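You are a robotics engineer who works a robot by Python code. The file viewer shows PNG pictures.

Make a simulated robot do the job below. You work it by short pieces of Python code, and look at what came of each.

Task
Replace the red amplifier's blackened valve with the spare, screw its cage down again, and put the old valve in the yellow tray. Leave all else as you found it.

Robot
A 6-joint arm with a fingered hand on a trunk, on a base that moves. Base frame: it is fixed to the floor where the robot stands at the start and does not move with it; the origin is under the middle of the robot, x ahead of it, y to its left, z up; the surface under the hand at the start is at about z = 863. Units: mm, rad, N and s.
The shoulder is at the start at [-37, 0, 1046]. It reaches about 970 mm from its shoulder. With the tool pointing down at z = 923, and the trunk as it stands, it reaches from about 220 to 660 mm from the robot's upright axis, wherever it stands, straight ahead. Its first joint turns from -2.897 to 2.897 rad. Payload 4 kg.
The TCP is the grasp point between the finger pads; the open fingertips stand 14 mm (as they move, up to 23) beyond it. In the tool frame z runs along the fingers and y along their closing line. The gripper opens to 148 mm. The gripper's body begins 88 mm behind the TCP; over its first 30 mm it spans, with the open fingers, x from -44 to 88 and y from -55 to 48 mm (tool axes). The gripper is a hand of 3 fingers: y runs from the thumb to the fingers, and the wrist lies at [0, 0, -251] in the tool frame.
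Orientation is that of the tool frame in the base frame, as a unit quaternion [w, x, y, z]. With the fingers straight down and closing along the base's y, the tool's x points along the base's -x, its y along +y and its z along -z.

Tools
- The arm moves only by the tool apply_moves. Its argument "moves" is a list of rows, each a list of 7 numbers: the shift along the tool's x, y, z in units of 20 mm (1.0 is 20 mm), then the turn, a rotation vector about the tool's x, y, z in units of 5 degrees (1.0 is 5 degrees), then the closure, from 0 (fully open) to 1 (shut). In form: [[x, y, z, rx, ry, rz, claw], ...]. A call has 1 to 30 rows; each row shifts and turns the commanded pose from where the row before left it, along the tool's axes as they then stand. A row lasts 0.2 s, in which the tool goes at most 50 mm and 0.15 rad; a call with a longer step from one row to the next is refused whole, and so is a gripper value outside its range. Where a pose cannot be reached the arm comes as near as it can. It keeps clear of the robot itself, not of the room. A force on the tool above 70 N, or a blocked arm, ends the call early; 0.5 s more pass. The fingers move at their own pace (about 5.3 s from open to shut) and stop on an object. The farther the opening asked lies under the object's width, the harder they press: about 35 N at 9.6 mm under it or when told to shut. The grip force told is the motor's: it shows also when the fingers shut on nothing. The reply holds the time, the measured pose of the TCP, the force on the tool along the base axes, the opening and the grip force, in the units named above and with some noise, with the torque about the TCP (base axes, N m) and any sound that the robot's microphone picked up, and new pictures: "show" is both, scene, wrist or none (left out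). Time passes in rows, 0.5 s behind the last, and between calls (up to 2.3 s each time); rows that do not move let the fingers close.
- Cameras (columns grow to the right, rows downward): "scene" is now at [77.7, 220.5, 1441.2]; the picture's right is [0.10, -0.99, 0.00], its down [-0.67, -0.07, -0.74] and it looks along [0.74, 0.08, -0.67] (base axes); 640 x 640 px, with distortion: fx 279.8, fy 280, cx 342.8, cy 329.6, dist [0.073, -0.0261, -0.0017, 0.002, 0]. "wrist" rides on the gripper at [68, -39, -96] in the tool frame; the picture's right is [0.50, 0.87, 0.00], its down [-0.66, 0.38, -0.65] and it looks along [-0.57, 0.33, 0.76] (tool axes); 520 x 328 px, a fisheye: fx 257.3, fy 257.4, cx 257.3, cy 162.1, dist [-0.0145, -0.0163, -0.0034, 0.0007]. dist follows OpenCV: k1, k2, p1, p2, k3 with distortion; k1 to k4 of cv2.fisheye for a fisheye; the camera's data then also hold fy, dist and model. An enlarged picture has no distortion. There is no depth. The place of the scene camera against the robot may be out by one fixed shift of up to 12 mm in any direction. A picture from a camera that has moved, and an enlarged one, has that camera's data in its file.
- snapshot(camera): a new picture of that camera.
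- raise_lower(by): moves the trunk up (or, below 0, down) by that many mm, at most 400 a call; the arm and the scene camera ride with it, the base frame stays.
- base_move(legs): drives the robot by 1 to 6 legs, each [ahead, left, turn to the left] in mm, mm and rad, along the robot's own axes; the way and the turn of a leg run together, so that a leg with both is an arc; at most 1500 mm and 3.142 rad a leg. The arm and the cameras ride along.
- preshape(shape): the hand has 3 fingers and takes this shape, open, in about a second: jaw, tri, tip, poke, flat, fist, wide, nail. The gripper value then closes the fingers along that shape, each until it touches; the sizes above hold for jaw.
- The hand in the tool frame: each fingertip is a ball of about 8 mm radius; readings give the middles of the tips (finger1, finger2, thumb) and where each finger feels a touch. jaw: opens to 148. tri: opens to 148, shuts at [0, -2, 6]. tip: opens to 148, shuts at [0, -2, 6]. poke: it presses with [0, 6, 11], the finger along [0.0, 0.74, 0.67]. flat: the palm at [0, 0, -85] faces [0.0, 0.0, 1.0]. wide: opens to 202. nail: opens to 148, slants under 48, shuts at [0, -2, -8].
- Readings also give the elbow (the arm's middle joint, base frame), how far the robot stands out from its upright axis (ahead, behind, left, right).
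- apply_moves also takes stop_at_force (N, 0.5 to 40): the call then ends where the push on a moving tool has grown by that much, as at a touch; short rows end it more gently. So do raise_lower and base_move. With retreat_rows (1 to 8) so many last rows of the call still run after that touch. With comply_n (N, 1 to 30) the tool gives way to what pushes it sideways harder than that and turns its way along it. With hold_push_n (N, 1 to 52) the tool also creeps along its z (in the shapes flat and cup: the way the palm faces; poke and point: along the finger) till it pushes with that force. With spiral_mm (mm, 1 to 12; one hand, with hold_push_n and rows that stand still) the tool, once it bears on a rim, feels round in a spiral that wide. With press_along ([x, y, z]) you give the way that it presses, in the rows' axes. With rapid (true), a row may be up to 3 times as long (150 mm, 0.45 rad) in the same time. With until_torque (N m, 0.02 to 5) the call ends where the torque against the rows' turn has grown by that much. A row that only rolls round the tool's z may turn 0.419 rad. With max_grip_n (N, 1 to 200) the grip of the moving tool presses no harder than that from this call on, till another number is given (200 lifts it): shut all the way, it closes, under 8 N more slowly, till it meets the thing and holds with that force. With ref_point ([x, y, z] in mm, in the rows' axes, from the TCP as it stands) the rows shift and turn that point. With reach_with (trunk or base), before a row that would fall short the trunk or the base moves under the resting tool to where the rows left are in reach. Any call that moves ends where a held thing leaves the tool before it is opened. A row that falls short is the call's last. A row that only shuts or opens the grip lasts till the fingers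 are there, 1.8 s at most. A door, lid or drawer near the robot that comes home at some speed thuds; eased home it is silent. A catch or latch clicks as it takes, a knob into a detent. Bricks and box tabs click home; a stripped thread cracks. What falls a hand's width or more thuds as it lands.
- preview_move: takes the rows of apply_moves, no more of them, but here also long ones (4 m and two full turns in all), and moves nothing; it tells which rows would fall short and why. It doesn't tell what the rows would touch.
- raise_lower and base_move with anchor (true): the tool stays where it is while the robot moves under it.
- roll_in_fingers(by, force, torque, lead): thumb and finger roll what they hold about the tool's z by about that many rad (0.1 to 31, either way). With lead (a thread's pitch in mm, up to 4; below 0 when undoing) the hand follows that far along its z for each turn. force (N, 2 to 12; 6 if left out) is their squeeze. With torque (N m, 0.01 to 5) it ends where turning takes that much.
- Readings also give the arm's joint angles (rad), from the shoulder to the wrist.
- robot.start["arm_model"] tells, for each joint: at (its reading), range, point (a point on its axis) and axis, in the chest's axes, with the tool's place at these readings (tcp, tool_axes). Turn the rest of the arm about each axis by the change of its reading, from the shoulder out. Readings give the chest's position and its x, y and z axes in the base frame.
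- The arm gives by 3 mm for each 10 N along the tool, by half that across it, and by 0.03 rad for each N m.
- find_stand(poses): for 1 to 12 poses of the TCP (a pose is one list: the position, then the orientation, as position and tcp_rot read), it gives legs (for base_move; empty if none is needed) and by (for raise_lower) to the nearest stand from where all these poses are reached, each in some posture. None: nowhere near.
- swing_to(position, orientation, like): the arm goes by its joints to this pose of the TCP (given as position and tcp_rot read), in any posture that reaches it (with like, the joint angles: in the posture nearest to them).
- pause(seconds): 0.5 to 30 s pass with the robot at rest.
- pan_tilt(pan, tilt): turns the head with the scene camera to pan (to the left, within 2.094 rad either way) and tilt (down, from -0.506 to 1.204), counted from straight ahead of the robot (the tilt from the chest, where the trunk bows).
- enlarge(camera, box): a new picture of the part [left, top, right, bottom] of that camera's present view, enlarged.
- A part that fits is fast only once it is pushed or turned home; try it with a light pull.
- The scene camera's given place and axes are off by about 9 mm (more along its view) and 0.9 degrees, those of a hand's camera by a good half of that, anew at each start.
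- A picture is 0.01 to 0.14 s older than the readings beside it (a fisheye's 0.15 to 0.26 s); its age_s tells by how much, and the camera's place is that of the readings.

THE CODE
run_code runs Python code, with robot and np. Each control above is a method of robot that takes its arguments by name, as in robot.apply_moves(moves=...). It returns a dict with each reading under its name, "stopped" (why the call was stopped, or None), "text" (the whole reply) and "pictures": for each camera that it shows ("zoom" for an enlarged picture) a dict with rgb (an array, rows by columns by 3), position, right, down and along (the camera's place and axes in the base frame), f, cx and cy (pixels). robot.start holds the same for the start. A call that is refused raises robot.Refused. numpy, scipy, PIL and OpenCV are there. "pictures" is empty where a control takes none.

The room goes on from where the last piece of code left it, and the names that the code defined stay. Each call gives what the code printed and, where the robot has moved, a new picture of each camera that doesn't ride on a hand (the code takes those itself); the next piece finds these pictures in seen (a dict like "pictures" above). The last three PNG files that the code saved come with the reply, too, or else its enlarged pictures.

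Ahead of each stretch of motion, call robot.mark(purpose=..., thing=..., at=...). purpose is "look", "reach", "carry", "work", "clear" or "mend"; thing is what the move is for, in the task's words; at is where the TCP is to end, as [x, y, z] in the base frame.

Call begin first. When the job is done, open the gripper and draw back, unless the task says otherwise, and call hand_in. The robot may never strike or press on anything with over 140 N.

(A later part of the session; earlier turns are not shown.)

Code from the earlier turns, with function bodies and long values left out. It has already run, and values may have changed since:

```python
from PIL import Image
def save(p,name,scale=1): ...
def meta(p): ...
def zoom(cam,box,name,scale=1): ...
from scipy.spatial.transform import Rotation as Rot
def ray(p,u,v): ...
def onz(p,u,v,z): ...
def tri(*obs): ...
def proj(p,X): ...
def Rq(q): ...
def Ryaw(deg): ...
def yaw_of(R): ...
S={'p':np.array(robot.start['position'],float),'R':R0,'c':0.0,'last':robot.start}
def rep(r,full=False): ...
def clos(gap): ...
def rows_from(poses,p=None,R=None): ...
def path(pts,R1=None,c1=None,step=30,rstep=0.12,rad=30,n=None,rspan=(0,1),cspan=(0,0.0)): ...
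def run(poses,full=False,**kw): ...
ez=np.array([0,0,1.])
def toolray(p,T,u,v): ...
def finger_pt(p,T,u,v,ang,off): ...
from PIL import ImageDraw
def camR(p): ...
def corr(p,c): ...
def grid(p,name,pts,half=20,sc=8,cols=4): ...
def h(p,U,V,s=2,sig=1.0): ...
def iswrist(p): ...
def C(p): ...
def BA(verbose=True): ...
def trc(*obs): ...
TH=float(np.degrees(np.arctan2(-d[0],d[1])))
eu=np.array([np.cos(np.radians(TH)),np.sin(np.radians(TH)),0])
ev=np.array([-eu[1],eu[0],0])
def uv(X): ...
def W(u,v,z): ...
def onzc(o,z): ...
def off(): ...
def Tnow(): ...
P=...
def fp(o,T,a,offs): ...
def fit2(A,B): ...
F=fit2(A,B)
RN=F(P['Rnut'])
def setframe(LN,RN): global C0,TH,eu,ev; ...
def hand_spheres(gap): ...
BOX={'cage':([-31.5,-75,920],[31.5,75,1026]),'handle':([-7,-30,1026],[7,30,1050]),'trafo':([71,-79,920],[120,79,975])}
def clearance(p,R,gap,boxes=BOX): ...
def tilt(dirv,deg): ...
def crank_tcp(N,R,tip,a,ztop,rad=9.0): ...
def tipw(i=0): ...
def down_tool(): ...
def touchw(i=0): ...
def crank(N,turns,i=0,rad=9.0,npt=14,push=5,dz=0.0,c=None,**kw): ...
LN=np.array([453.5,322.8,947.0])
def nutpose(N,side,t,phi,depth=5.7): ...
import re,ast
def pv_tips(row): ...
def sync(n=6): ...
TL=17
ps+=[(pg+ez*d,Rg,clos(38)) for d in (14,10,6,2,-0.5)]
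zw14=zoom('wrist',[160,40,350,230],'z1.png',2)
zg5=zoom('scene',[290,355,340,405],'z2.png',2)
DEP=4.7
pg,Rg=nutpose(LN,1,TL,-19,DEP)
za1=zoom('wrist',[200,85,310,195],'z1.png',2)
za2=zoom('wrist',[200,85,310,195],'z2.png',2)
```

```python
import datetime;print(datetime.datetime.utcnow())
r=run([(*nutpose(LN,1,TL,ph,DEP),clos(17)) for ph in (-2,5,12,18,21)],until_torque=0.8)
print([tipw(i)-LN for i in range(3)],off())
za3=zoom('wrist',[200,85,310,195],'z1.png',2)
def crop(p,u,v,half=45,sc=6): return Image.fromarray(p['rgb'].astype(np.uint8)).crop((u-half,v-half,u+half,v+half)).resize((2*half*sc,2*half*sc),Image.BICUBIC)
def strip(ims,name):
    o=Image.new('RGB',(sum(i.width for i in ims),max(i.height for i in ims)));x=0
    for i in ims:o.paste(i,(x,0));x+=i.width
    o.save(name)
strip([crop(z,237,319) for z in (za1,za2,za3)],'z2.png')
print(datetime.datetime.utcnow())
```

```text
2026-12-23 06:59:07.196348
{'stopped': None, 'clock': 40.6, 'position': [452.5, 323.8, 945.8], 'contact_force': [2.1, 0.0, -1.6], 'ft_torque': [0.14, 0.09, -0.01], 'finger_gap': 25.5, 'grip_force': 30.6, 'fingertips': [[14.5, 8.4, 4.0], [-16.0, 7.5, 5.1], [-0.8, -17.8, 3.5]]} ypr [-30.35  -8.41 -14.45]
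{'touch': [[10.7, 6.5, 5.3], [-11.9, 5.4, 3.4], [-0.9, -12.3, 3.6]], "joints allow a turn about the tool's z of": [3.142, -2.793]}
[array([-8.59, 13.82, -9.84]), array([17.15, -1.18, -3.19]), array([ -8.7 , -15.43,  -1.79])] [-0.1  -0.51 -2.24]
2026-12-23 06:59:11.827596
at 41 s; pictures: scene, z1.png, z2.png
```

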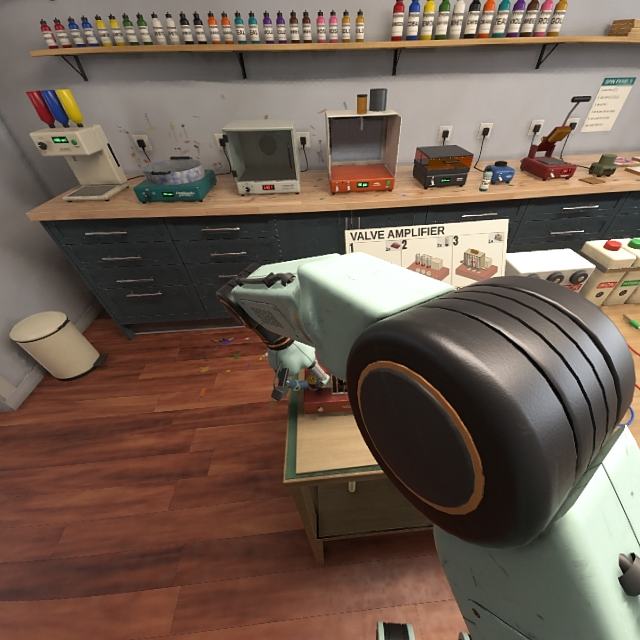

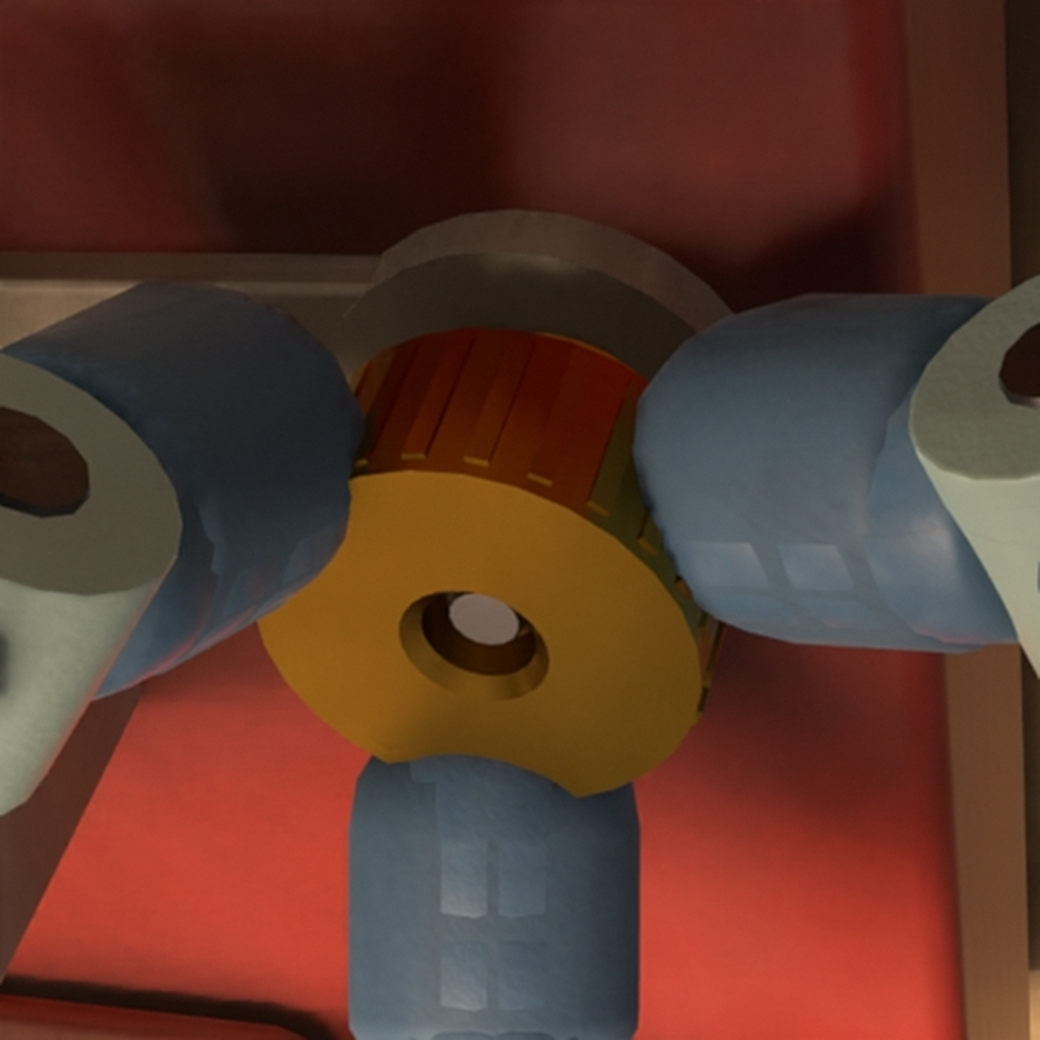

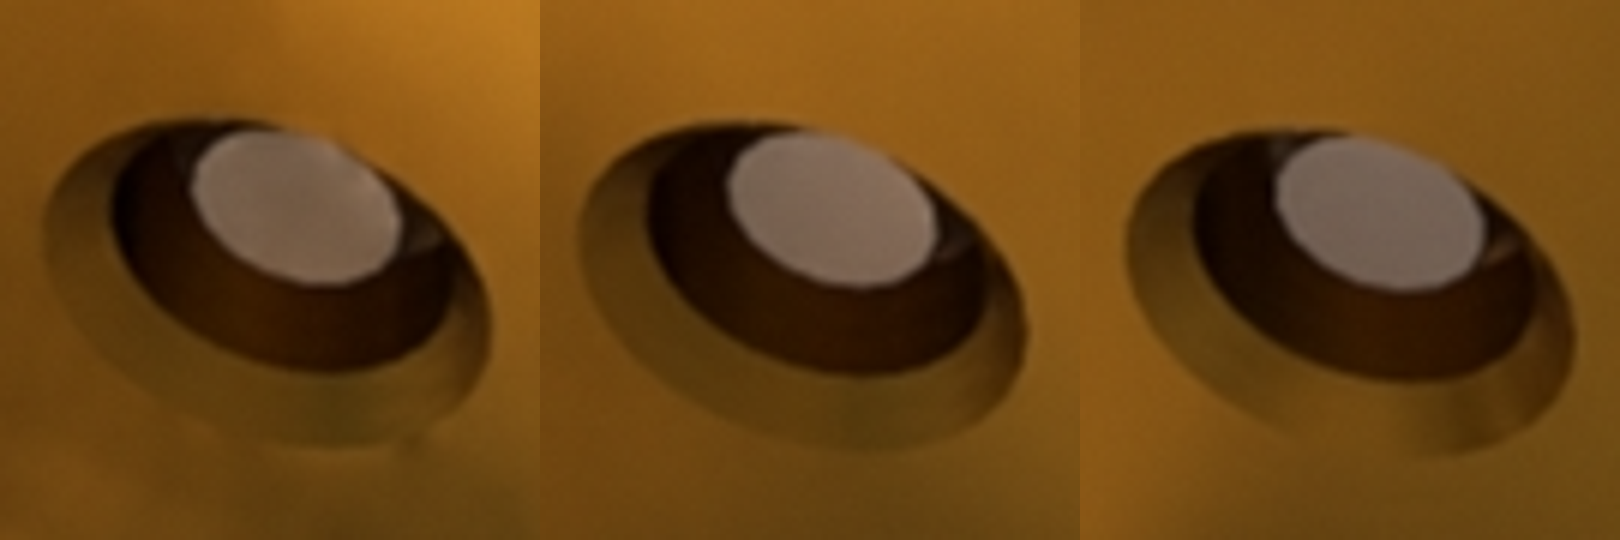

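```python
from scipy.spatial.transform import Slerp
def rtip(g): return g/2+8
def ang(a): return np.array([np.cos(np.radians(a)),np.sin(np.radians(a)),0])
FANG=[30,150,-90]
def tip_tool(i,g): return ang(FANG[i])*rtip(g)+[0,0,6.2]
def nutclear(p,R,g,N):
    Sp=hand_spheres(g);X=p+R.apply(Sp[:,:3])-N
    dr=np.maximum(np.hypot(X[:,0],X[:,1])-13,0);dz=np.maximum(X[:,2],0);return round(float((np.hypot(dr,dz)-Sp[:,3]).min()),1)
GO=110
Ro=Ryaw(TH);sl=Slerp([0,1],Rot.concatenate([S['R'],Ro]))
p_rel,R_rel=nutpose(LN,1,TL,20,DEP-0.8)
ps=[(S['p']+ez*0.5,S['R'],clos(31))]*2+[(p_rel,R_rel,clos(33))]
t0=p_rel+R_rel.apply(tip_tool(2,33))-LN;a0=np.degrees(np.arctan2(t0[1],t0[0]))%360;print(t0,a0)
n=17;gs=[31,31,33]
for k in range(1,n+1):
    s=k/n;g=33+(GO-33)*s;sr=np.clip(s*1.25,0,1)
    R=Rot.from_euler('z',20+40*s**2,degrees=True)*tilt(ev,TL*(1-min(1,s*1.3)))*Ryaw(TH-60)
    a=a0+(190-a0)*min(1,s*2.2)
    X=LN+ang(a)*25+ez*(t0[2]+(-6-t0[2])*s**2)
    ps.append((X-R.apply(tip_tool(2,g)),R,clos(g)));gs.append(g)
for (q,Q,c),g in zip(ps,gs): print(round(g),clearance(q,Q,g),nutclear(q,Q,g,LN),nutclear(q,Q,g-6,LN))
print(robot.preview_move(moves=rows_from(ps))['text'])
```

```text
[-12.57 -20.76  -0.51] 238.8037597262163
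31 {'cage': 3.6, 'handle': 60.6, 'trafo': 38.3, 'chassis': 3.0} 0.1 -3.1
31 {'cage': 3.6, 'handle': 60.6, 'trafo': 38.3, 'chassis': 3.0} 0.1 -3.1
33 {'cage': 4.1, 'handle': 60.7, 'trafo': 37.1, 'chassis': 2.9} 1.2 -2.1
38 {'cage': 5.4, 'handle': 61.5, 'trafo': 38.0, 'chassis': 3.7} 2.9 -0.4
42 {'cage': 7.0, 'handle': 63.1, 'trafo': 39.4, 'chassis': 7.4} 3.2 0.0
47 {'cage': 8.5, 'handle': 65.0, 'trafo': 41.4, 'chassis': 12.7} 3.5 0.4
51 {'cage': 10.1, 'handle': 67.1, 'trafo': 44.3, 'chassis': 13.1} 3.7 0.9
56 {'cage': 12.1, 'handle': 69.0, 'trafo': 48.4, 'chassis': 12.9} 3.7 1.3
60 {'cage': 14.2, 'handle': 71.0, 'trafo': 53.2, 'chassis': 12.7} 3.7 1.6
65 {'cage': 16.6, 'handle': 72.9, 'trafo': 58.6, 'chassis': 12.5} 3.7 2.0
69 {'cage': 18.4, 'handle': 74.3, 'trafo': 64.1, 'chassis': 12.2} 3.7 2.3
74 {'cage': 18.4, 'handle': 74.0, 'trafo': 68.3, 'chassis': 11.9} 3.7 2.4
78 {'cage': 18.7, 'handle': 73.9, 'trafo': 73.2, 'chassis': 11.5} 3.7 2.5
83 {'cage': 19.3, 'handle': 74.0, 'trafo': 78.7, 'chassis': 11.1} 3.7 2.7
87 {'cage': 19.9, 'handle': 74.2, 'trafo': 84.9, 'chassis': 10.7} 3.7 2.8
92 {'cage': 20.8, 'handle': 74.7, 'trafo': 91.7, 'chassis': 10.2} 3.7 3.0
96 {'cage': 22.6, 'handle': 76.2, 'trafo': 91.8, 'chassis': 9.7} 3.7 3.2
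101 {'cage': 24.5, 'handle': 77.9, 'trafo': 91.7, 'chassis': 9.1} 3.7 3.4
105 {'cage': 26.4, 'handle': 79.7, 'trafo': 91.9, 'chassis': 8.5} 3.7 3.6
110 {'cage': 27.7, 'handle': 81.7, 'trafo': 92.1, 'chassis': 7.9} 3.7 3.8
every row is in reach
fingertips at the last pose, as now bent (base frame): [[403.0, 387.0, 943.0], [433.0, 391.0, 942.0], [421.0, 363.0, 943.0]]
at 41 s; pictures: scene
```

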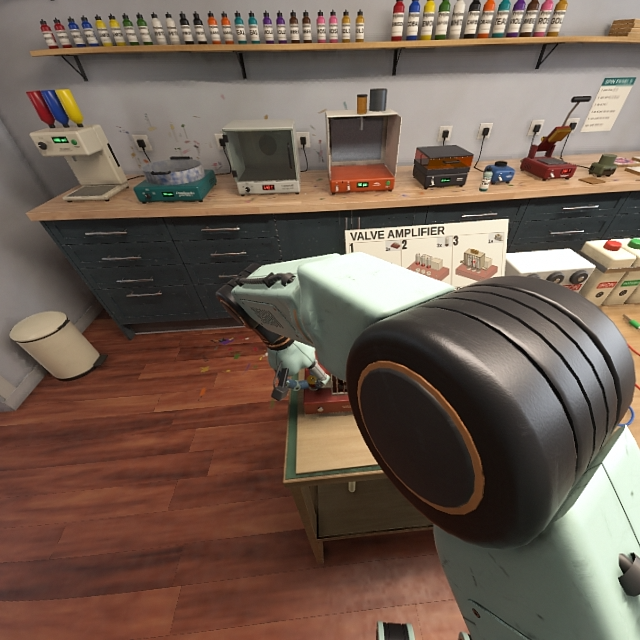

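```python
robot.mark(purpose='work',thing='left cage nut',at=ps[-1][0].tolist())
r=run(ps)
print([tipw(i)-LN for i in range(3)],off())
zw15=zoom('wrist',[60,30,260,230],'z1.png',2)
zg6=zoom('scene',[290,355,340,405],'z2.png',2)
print(proj(C(zw15),LN)*2,proj(C(zg6),LN)*2)
```

```text
{'stopped': None, 'clock': 46.1, 'position': [418.1, 381.1, 948.7], 'contact_force': [0.4, -0.5, -0.4], 'ft_torque': [-0.03, 0.03, -0.03], 'finger_gap': 108.0, 'grip_force': 0.0, 'fingertips': [[54.1, 30.5, 5.3], [-54.0, 31.1, 5.5], [-0.6, -62.4, 6.0]]} ypr [9.98 0.02 0.23]
{"joints allow a turn about the tool's z of": [3.84, -1.92]}
[array([-93.97,  78.98,  -3.5 ]), array([12.39, 98.31, -3.66]), array([-23.99,  -3.03,  -4.55])] [-0.08  0.56  1.5 ]
[499.37 604.19] [585.78 619.77]
at 46 s; pictures: scene, z1.png, z2.png
```

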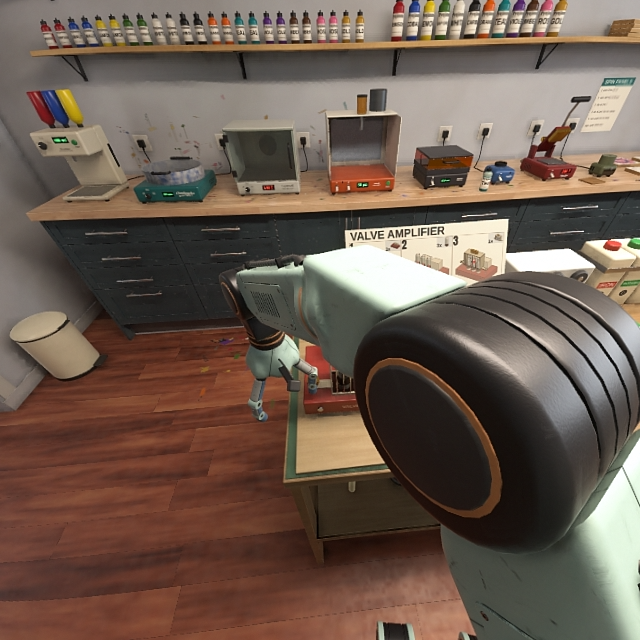

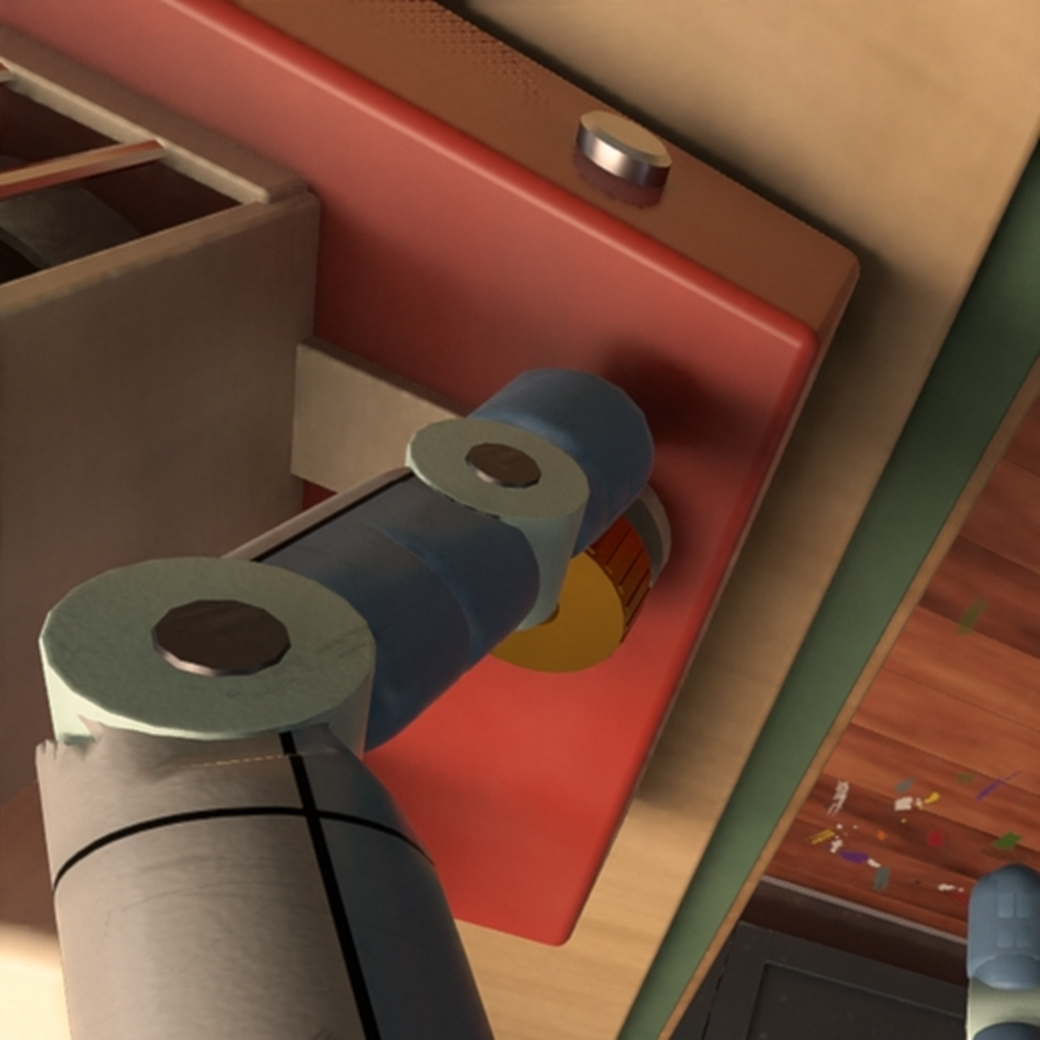

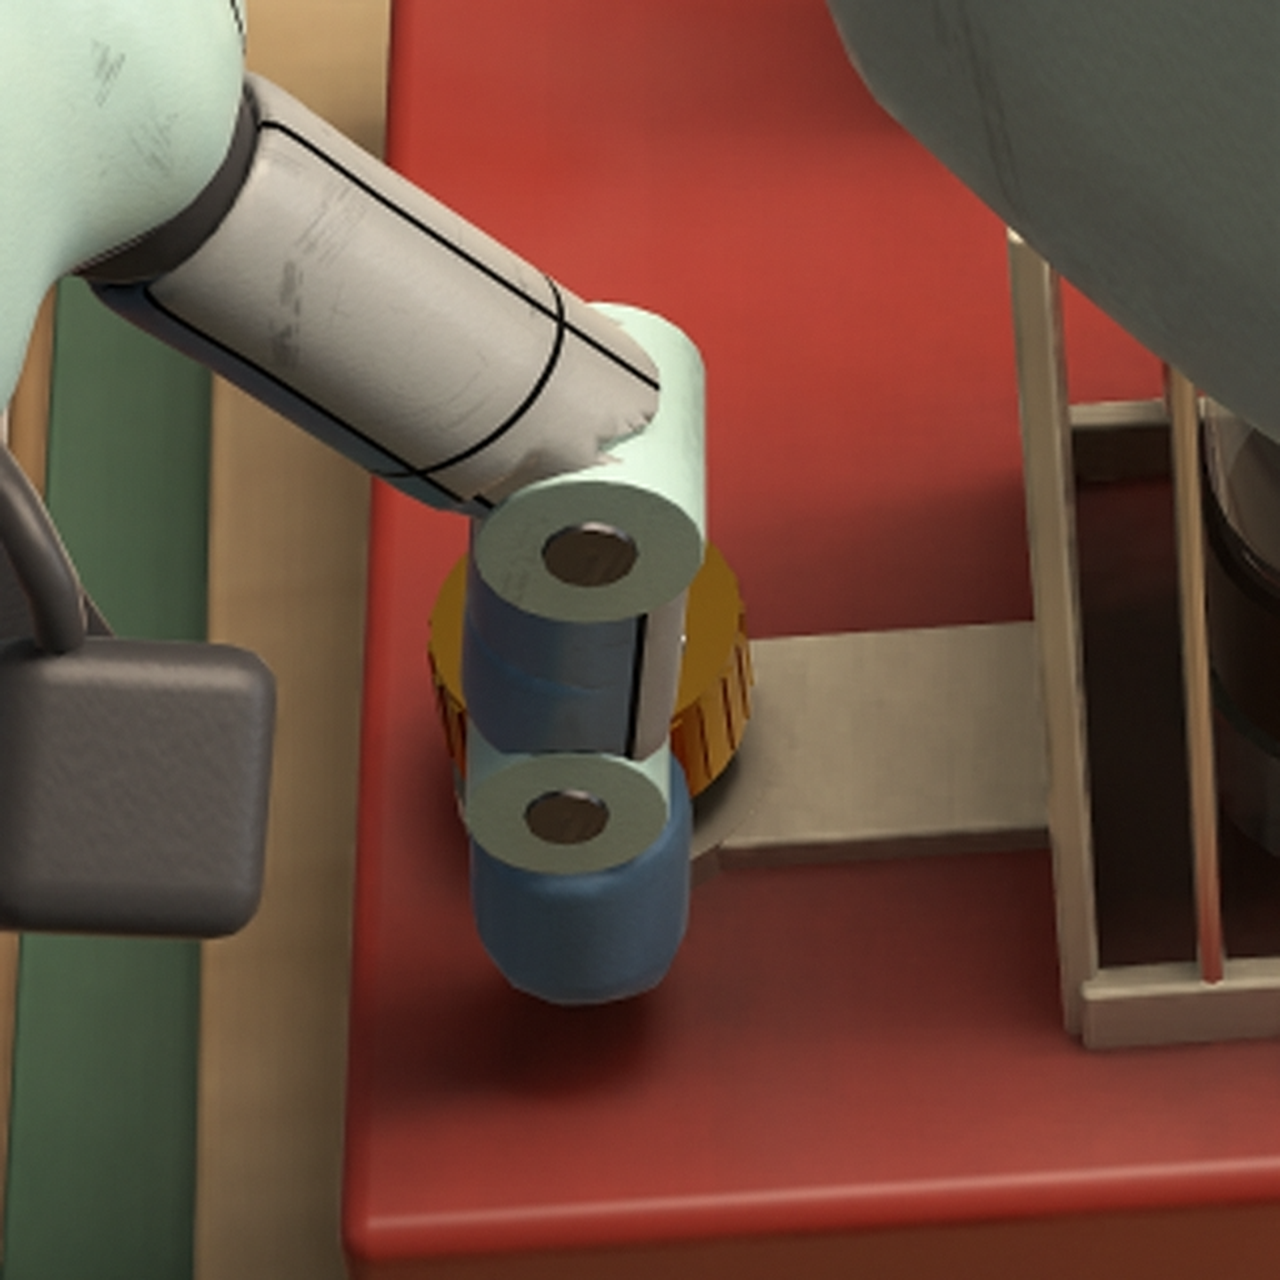

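```python
TIP=np.array([-0.3,-62.5,6.0]);OA={'a':190.}
def orbit_poses(N,deg,rad,ztip0,ztip1=None,step=20,ramp=2):
    q=S['p']+S['R'].apply(TIP)-N;r0=np.hypot(q[0],q[1]);a0=np.degrees(np.arctan2(q[1],q[0]));z0=q[2]+N[2]
    ztip1=ztip0 if ztip1 is None else ztip1
    n=int(np.ceil(abs(deg)/step));ps=[]
    for k in range(1,n+1):
        s=min(1,k/ramp);X=N+ang(a0+deg*k/n)*(r0+(rad-r0)*s);X[2]=z0+(ztip0+(ztip1-ztip0)*k/n-z0)*s
        ps.append((X-S['R'].apply(TIP),S['R'],S['c']))
    return ps
def orep(N,i):
    q=tipw(i)-N;a=np.degrees(np.arctan2(q[1],q[0]));F=np.array(S['last']['contact_force'])
    print('  angle %.0f r %.1f z %.1f Fr %.1f Ft %.1f Fz %.1f'%(a%360,np.hypot(*q[:2]),q[2],F@ang(a),F@ang(a+90),F[2]))
def orbit(N,deg,rad,z0,z1=None,i=2,**kw):
    ps=orbit_poses(N,deg,rad,z0,z1,**kw)
    for k in range(0,len(ps),30):
        r=run(ps[k:k+30]);orep(N,i)
        if r['stopped']:break
    return r
robot.mark(purpose='work',thing='left cage nut',at=(LN+ang(10)*17-Ro.apply(TIP)-ez*7).tolist())
r=orbit(LN,90,17.5,940,step=18)
if np.hypot(*r['contact_force'][:2])<9:
    r=orbit(LN,90,17.5,940,step=18)
zw16=zoom('wrist',[60,0,260,200],'z1.png',2)
zg7=zoom('scene',[290,355,340,405],'z2.png',2)
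print(proj(C(zw16),LN)*2,proj(C(zg7),LN)*2)
```

```text
{'stopped': None, 'clock': 47.6, 'position': [446.2, 365.3, 945.7], 'contact_force': [-0.2, -0.9, 0.3], 'ft_torque': [0.01, 0.0, 0.02], 'finger_gap': 109.7, 'grip_force': 0.1, 'fingertips': [[54.1, 30.5, 5.3], [-54.0, 31.1, 5.5], [-0.5, -63.7, 5.8]]} ypr [9.98 0.02 0.23]
{'touch': [None, None, [1.7, -56.1, 6.4]], "joints allow a turn about the tool's z of": [4.014, -1.92]}
  angle 282 r 20.6 z -7.4 Fr 0.8 Ft -0.4 Fz 0.3
{'stopped': None, 'clock': 49.1, 'position': [461.4, 386.2, 945.4], 'contact_force': [3.9, -2.8, 0.5], 'ft_torque': [-0.04, -0.02, 0.18], 'finger_gap': 110.0, 'grip_force': 0.0, 'fingertips': [[54.1, 30.5, 5.3], [-54.0, 31.1, 5.5], [-0.6, -63.2, 4.8]]} ypr [10.1  -0.1   0.12]
{'touch': [None, None, [6.5, -62.9, 3.2]], "joints allow a turn about the tool's z of": [4.014, -1.92]}
  angle 4 r 19.6 z -6.5 Fr 3.7 Ft -3.1 Fz 0.5
[626.02 522.66] [581.99 621.34]
at 49 s; pictures: scene, z1.png, z2.png
```

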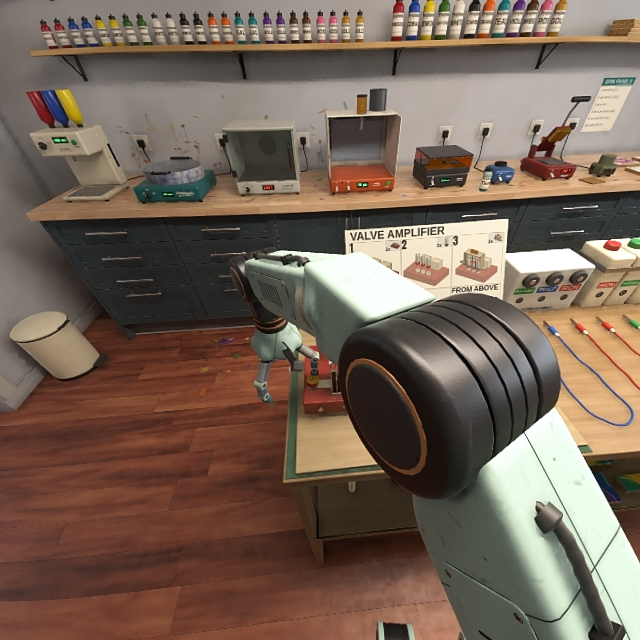

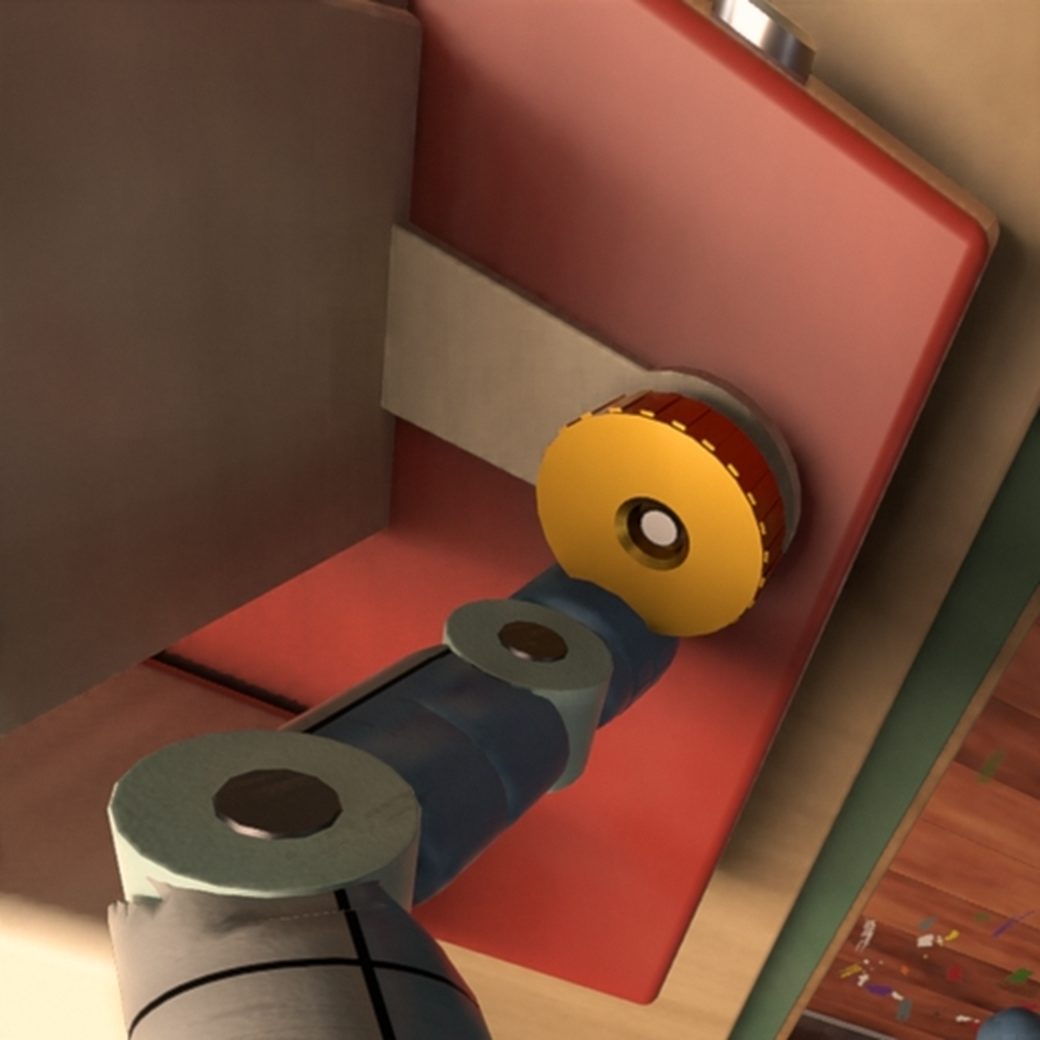

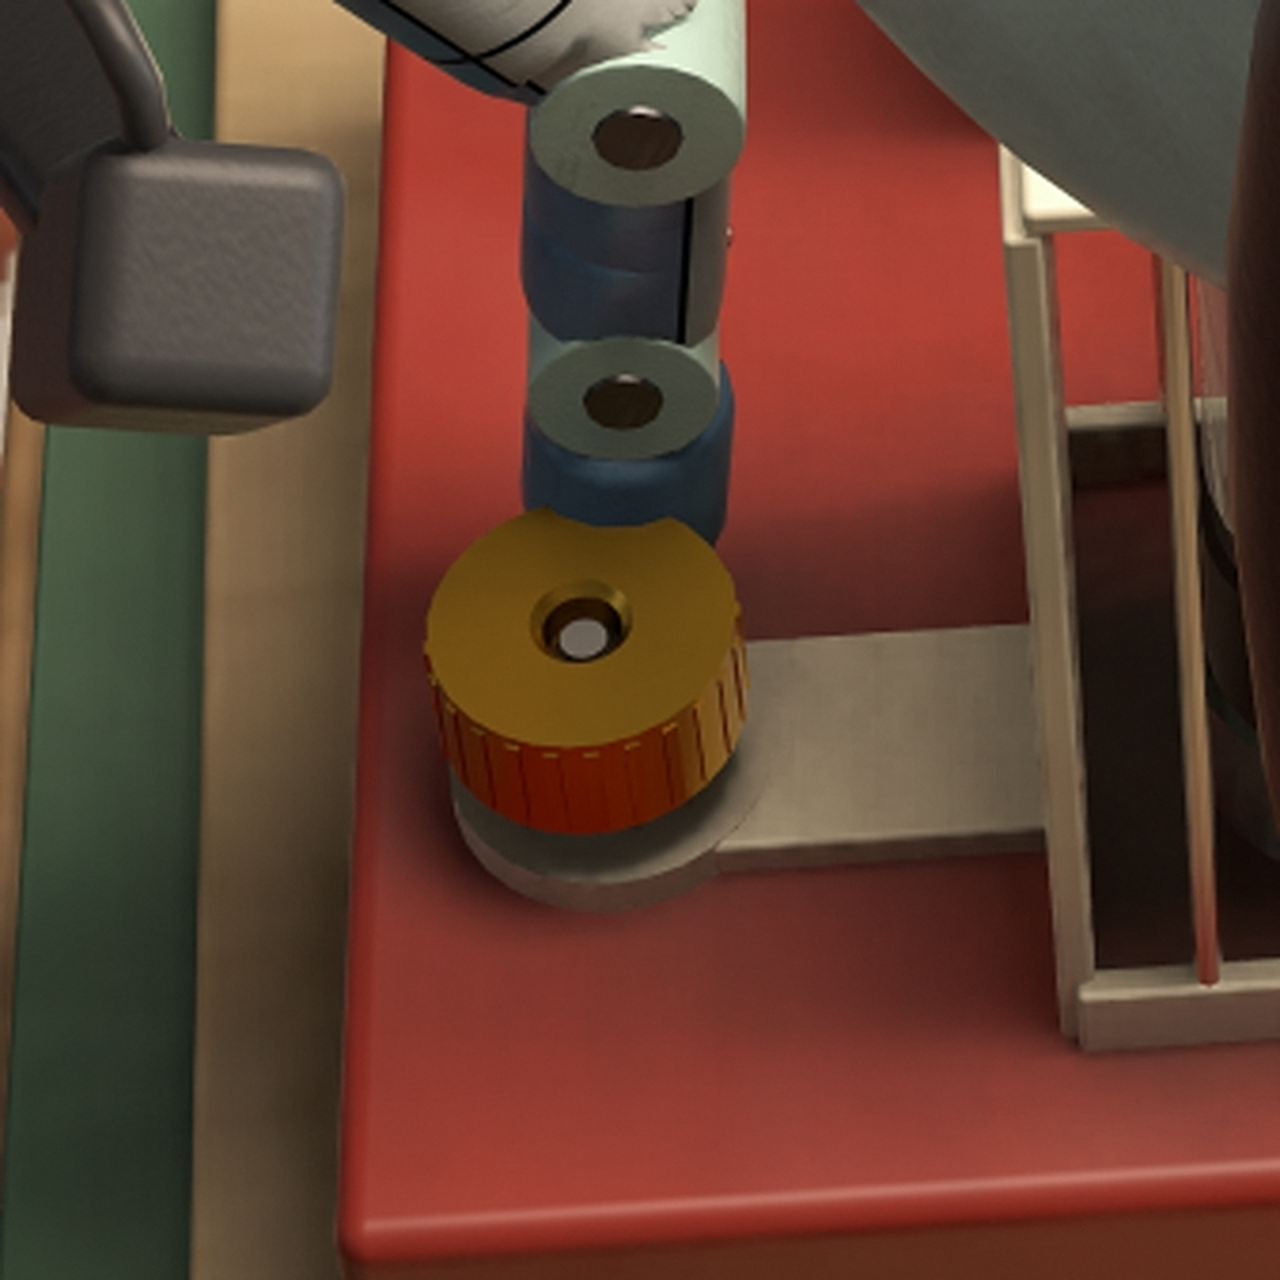

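```python
def nutpic(): return robot.enlarge(camera='scene',box=[303,369,327,393])['pictures']['zoom']
N1=LN+ev*1.0
ims=[nutpic()]
for k in range(4):
    r=orbit(N1,90,16.5,940,step=18)
    if np.hypot(*r['contact_force'][:2])>10: break
ims.append(nutpic())
strip([Image.fromarray(z['rgb'].astype(np.uint8)) for z in ims],'z2.png')
zw17=zoom('wrist',[60,0,260,200],'z1.png',2)
print(proj(C(zw17),LN)*2,off())
```

```text
{'stopped': None, 'clock': 50.7, 'position': [440.0, 403.3, 945.0], 'contact_force': [1.1, 3.5, 0.4], 'ft_torque': [-0.03, 0.0, 0.08], 'finger_gap': 108.3, 'grip_force': 0.1, 'fingertips': [[54.1, 30.5, 5.3], [-54.0, 31.1, 5.5], [0.8, -60.1, 6.0]]} ypr [10.1  -0.09  0.24]
{'touch': [None, None, [0.3, -68.9, -0.7]], "joints allow a turn about the tool's z of": [3.84, -1.92]}
  angle 100 r 20.5 z -8.2 Fr 3.3 Ft -1.7 Fz 0.4
{'stopped': None, 'clock': 52.2, 'position': [424.0, 383.7, 946.2], 'contact_force': [-2.2, 0.9, 0.7], 'ft_torque': [0.02, 0.04, -0.12], 'finger_gap': 110.9, 'grip_force': 0.1, 'fingertips': [[54.1, 30.5, 5.3], [-54.0, 31.1, 5.5], [-0.1, -68.3, 4.6]]} ypr [9.52 0.02 0.23]
{'touch': [None, None, [-6.4, -67.8, 2.5]], "joints allow a turn about the tool's z of": [3.84, -1.92]}
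  angle 202 r 19.4 z -5.7 Fr 1.7 Ft -1.7 Fz 0.7
{'stopped': None, 'clock': 53.6, 'position': [443.2, 368.0, 947.2], 'contact_force': [-1.4, -2.5, 0.2], 'ft_torque': [-0.07, -0.01, -0.12], 'finger_gap': 110.3, 'grip_force': 0.1, 'fingertips': [[54.1, 30.5, 5.3], [-54.0, 31.1, 5.5], [0.4, -65.2, 5.5]]} ypr [9.52 0.01 0.11]
{'touch': [None, None, [-2.2, -58.9, 3.9]], "joints allow a turn about the tool's z of": [4.014, -1.92]}
  angle 271 r 20.1 z -5.4 Fr 2.5 Ft -1.4 Fz 0.2
{'stopped': None, 'clock': 55.0, 'position': [461.1, 386.6, 947.2], 'contact_force': [4.9, -1.9, -0.4], 'ft_torque': [0.05, -0.02, 0.23], 'finger_gap': 109.3, 'grip_force': 0.1, 'fingertips': [[54.1, 30.5, 5.3], [-54.0, 31.1, 5.5], [0.3, -60.7, 6.3]]} ypr [10.33 -0.21  0.25]
{'touch': [None, None, [6.2, -61.9, 3.1]], "joints allow a turn about the tool's z of": [4.014, -1.92]}
  angle 9 r 18.6 z -6.3 Fr 4.5 Ft -2.7 Fz -0.4
[623.8  510.49] [ 2.26 -0.33  1.2 ]
at 55 s; pictures: scene, z2.png, z1.png
```

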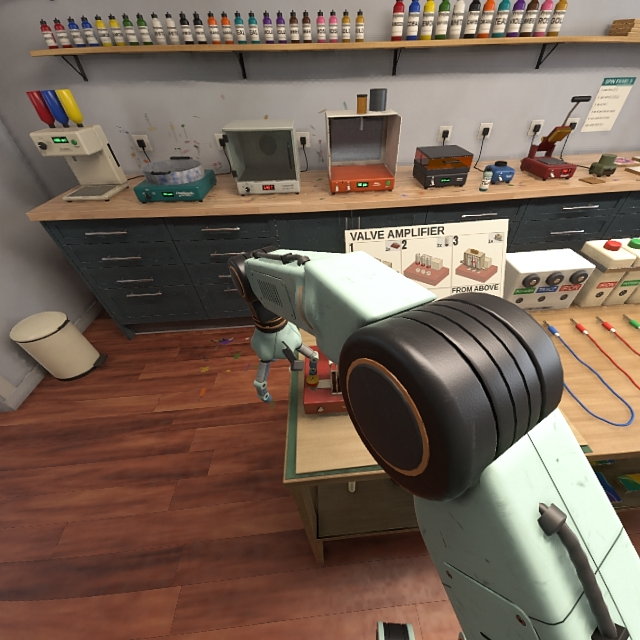

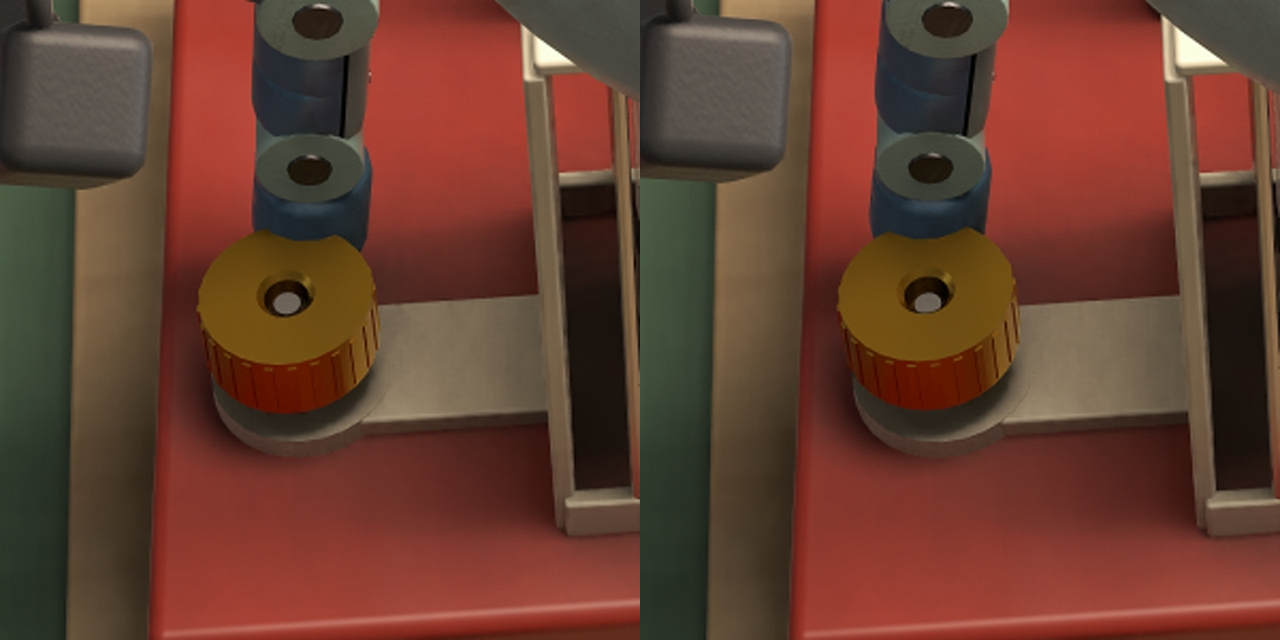

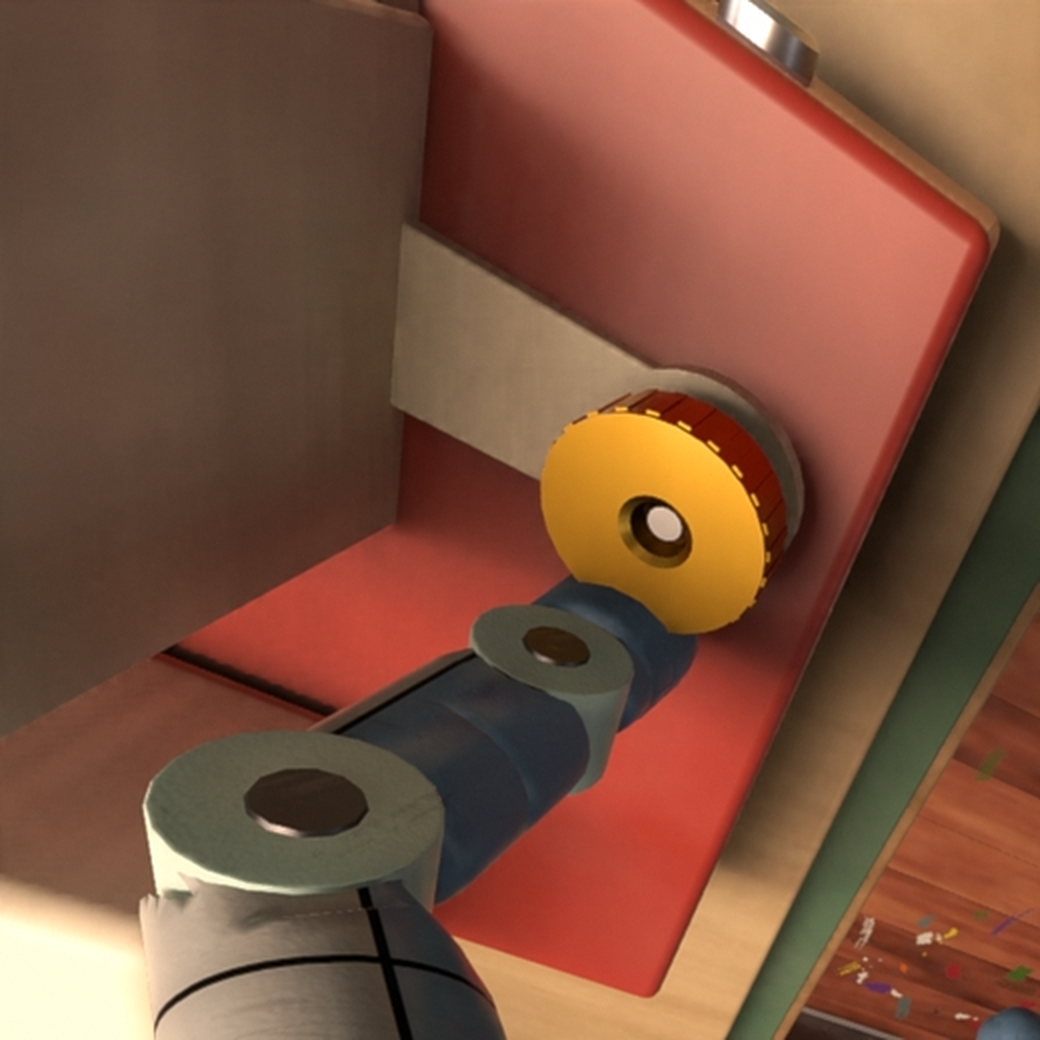

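```python
print(meta(zw17));wr=robot.snapshot(camera='wrist')['pictures']['wrist']
def overlay(p,pts,name,scale=2):
    im=Image.fromarray(p['rgb'].astype(np.uint8));im=im.resize((im.width*scale,im.height*scale),Image.LANCZOS);d=ImageDraw.Draw(im);q=C(p)
    for X in pts:
        x,y=(proj(q,X)+.5)*scale-.5;d.line([x-6,y,x+6,y],fill=(0,255,255));d.line([x,y-6,x,y+6],fill=(0,255,255))
    im.save(name)
pts=[LN,tipw(2),tipw(1),tipw(0),P['green'],P['olive'],F(P['aBL']),F(P['cBBL']),F(P['cBFL']),F(P['cTBL']),P['shx'],P['shn']]
overlay(wr,pts,'z1.png',3);overlay(zw17,pts,'z2.png')
print(Tnow()[1].inv().apply(wr['position']-Tnow()[0]))
```

```text
{'position': array([ 400.5,  336.6, 1043.1]), 'right': array([-0.65,  0.76,  0.  ]), 'down': array([0.58, 0.49, 0.66]), 'along': array([ 0.5 ,  0.43, -0.75]), 'f': 399.9, 'cx': 515.0, 'cy': 433.0, 'age_s': 0.169}
[ 68.16 -37.98 -96.34]
at 55 s; pictures: z1.png, z2.png
```

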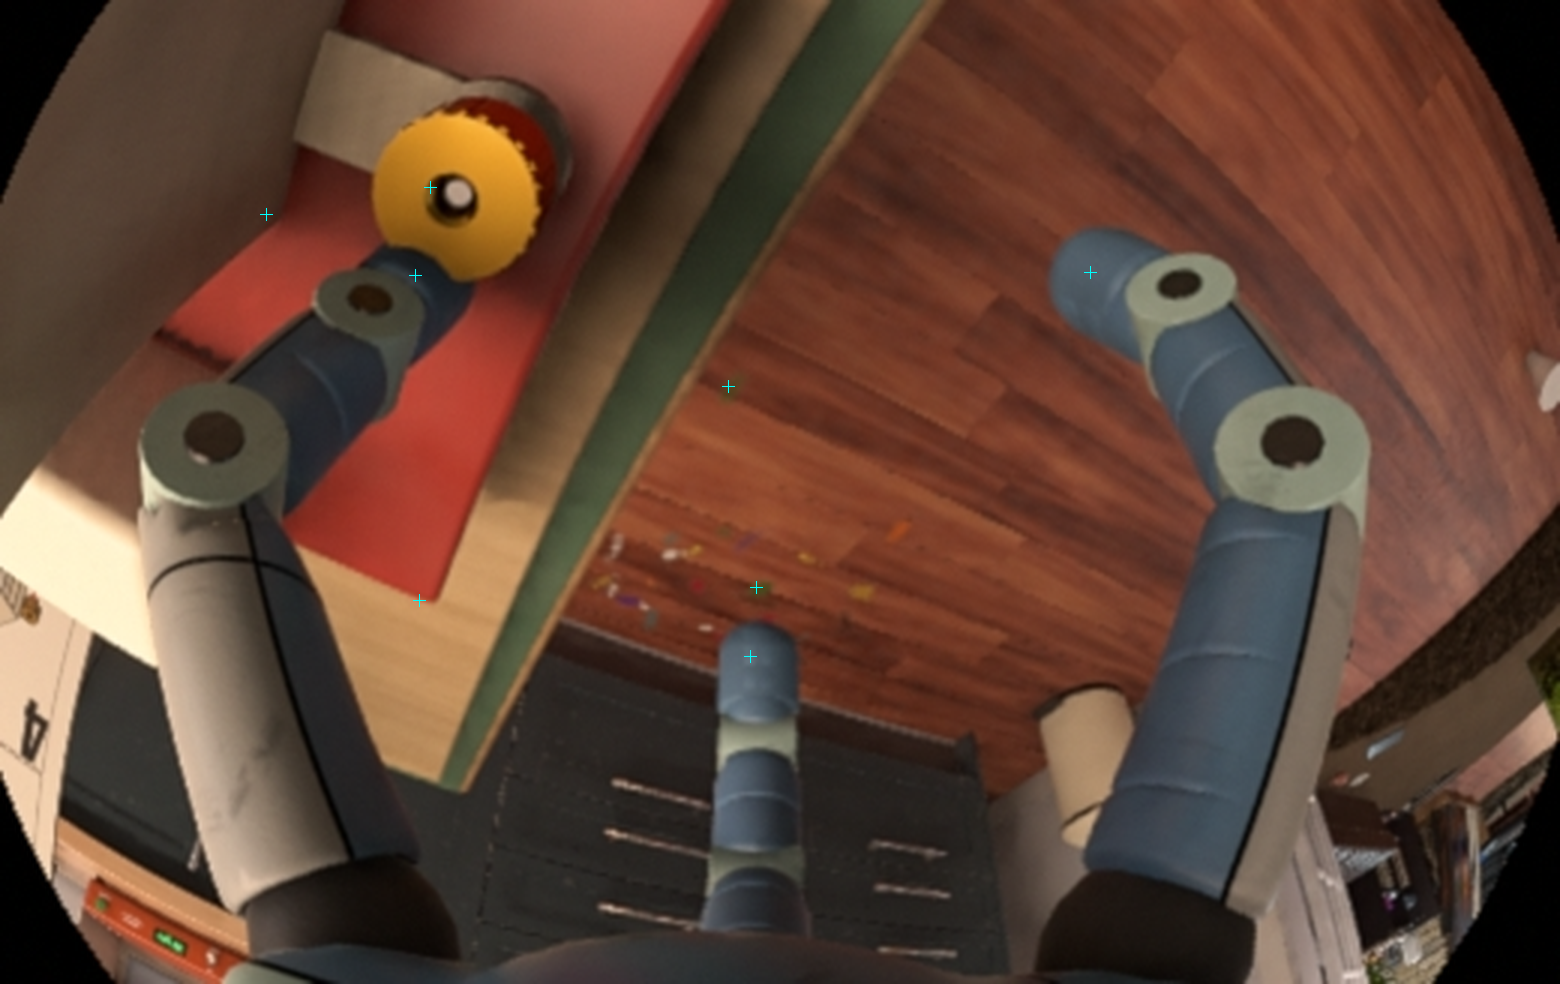

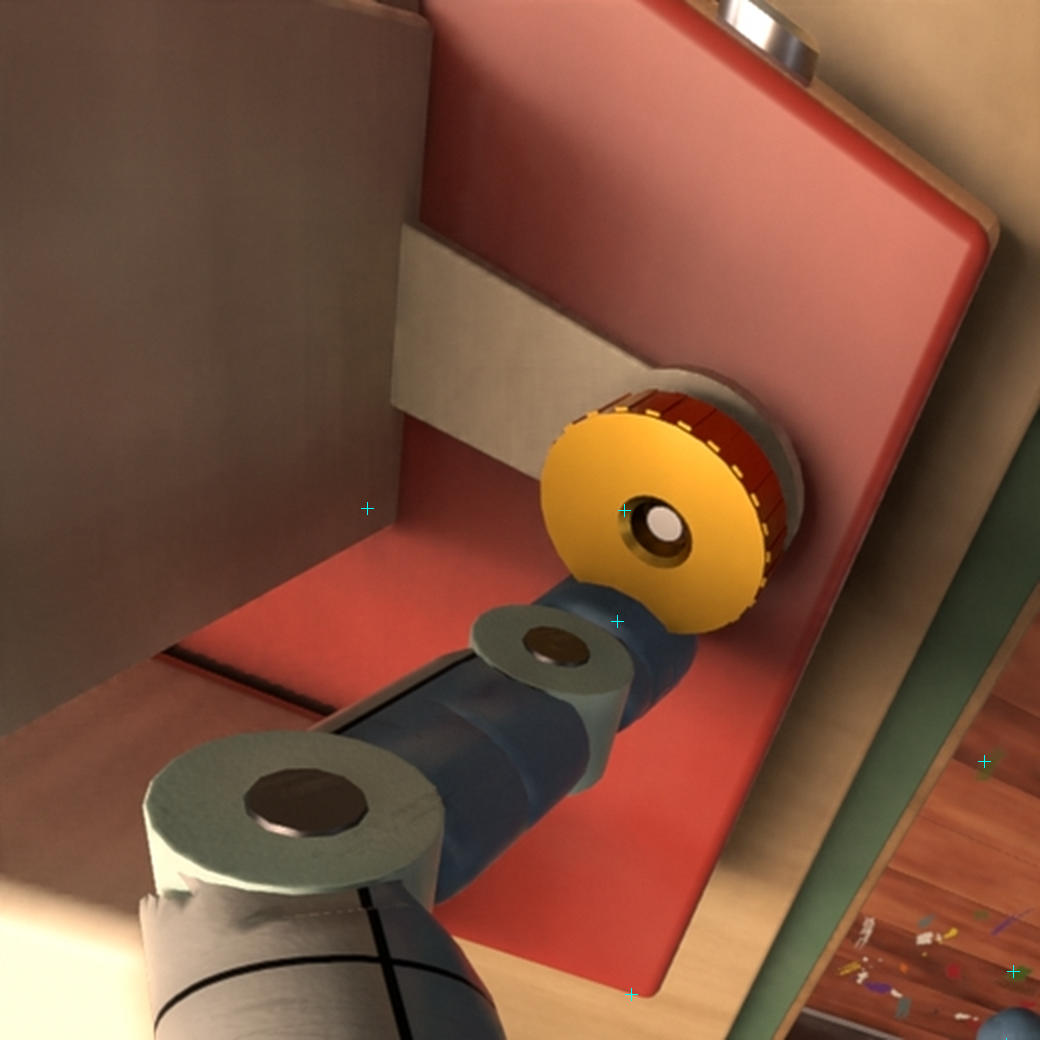

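```python
def orbit_poses(N,deg,rad,ztip0,ztip1=None,step=24,ramp=2):
    ru,rv=rad if isinstance(rad,tuple) else (rad,rad)
    q=S['p']+S['R'].apply(TIP)-N;a0=np.degrees(np.arctan2(q@ev/rv,q@eu/ru));r0=np.hypot(q@ev/rv,q@eu/ru);z0=q[2]+N[2]
    ztip1=ztip0 if ztip1 is None else ztip1
    n=int(np.ceil(abs(deg)/step));ps=[]
    for k in range(1,n+1):
        s=min(1,k/ramp);a=np.radians(a0+deg*k/n);X=N+(eu*ru*np.cos(a)+ev*rv*np.sin(a))*(r0+(1-r0)*s);X[2]=z0+(ztip0+(ztip1-ztip0)*k/n-z0)*s
        ps.append((X-S['R'].apply(TIP),S['R'],S['c']))
    return ps
N1=LN+ev*1.45+eu*0.8
r=orbit(N1,720,(15.1,14.3),940.3,941.5)
ims.append(nutpic())
strip([Image.fromarray(z['rgb'].astype(np.uint8)) for z in ims[-2:]],'z2.png')
zw18=zoom('wrist',[60,0,260,200],'z1.png',2)
print(proj(C(zw18),LN)*2,off())
```

```text
{'stopped': None, 'clock': 61.6, 'position': [459.5, 385.1, 946.1], 'contact_force': [5.5, 0.7, 0.7], 'ft_torque': [0.0, 0.11, 0.25], 'finger_gap': 109.7, 'grip_force': 0.0, 'fingertips': [[54.1, 30.5, 5.3], [-54.0, 31.1, 5.5], [0.1, -59.6, 6.2]]} ypr [10.44 -0.22  0.13]
{'touch': [None, None, [5.9, -63.1, 4.8]], "joints allow a turn about the tool's z of": [4.014, -1.92]}
  angle 7 r 16.3 z -7.2 Fr 5.5 Ft -0.0 Fz 0.7
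[620.53 530.64] [ 1.31 -1.79 -1.4 ]
at 62 s; pictures: scene, z2.png, z1.png
```

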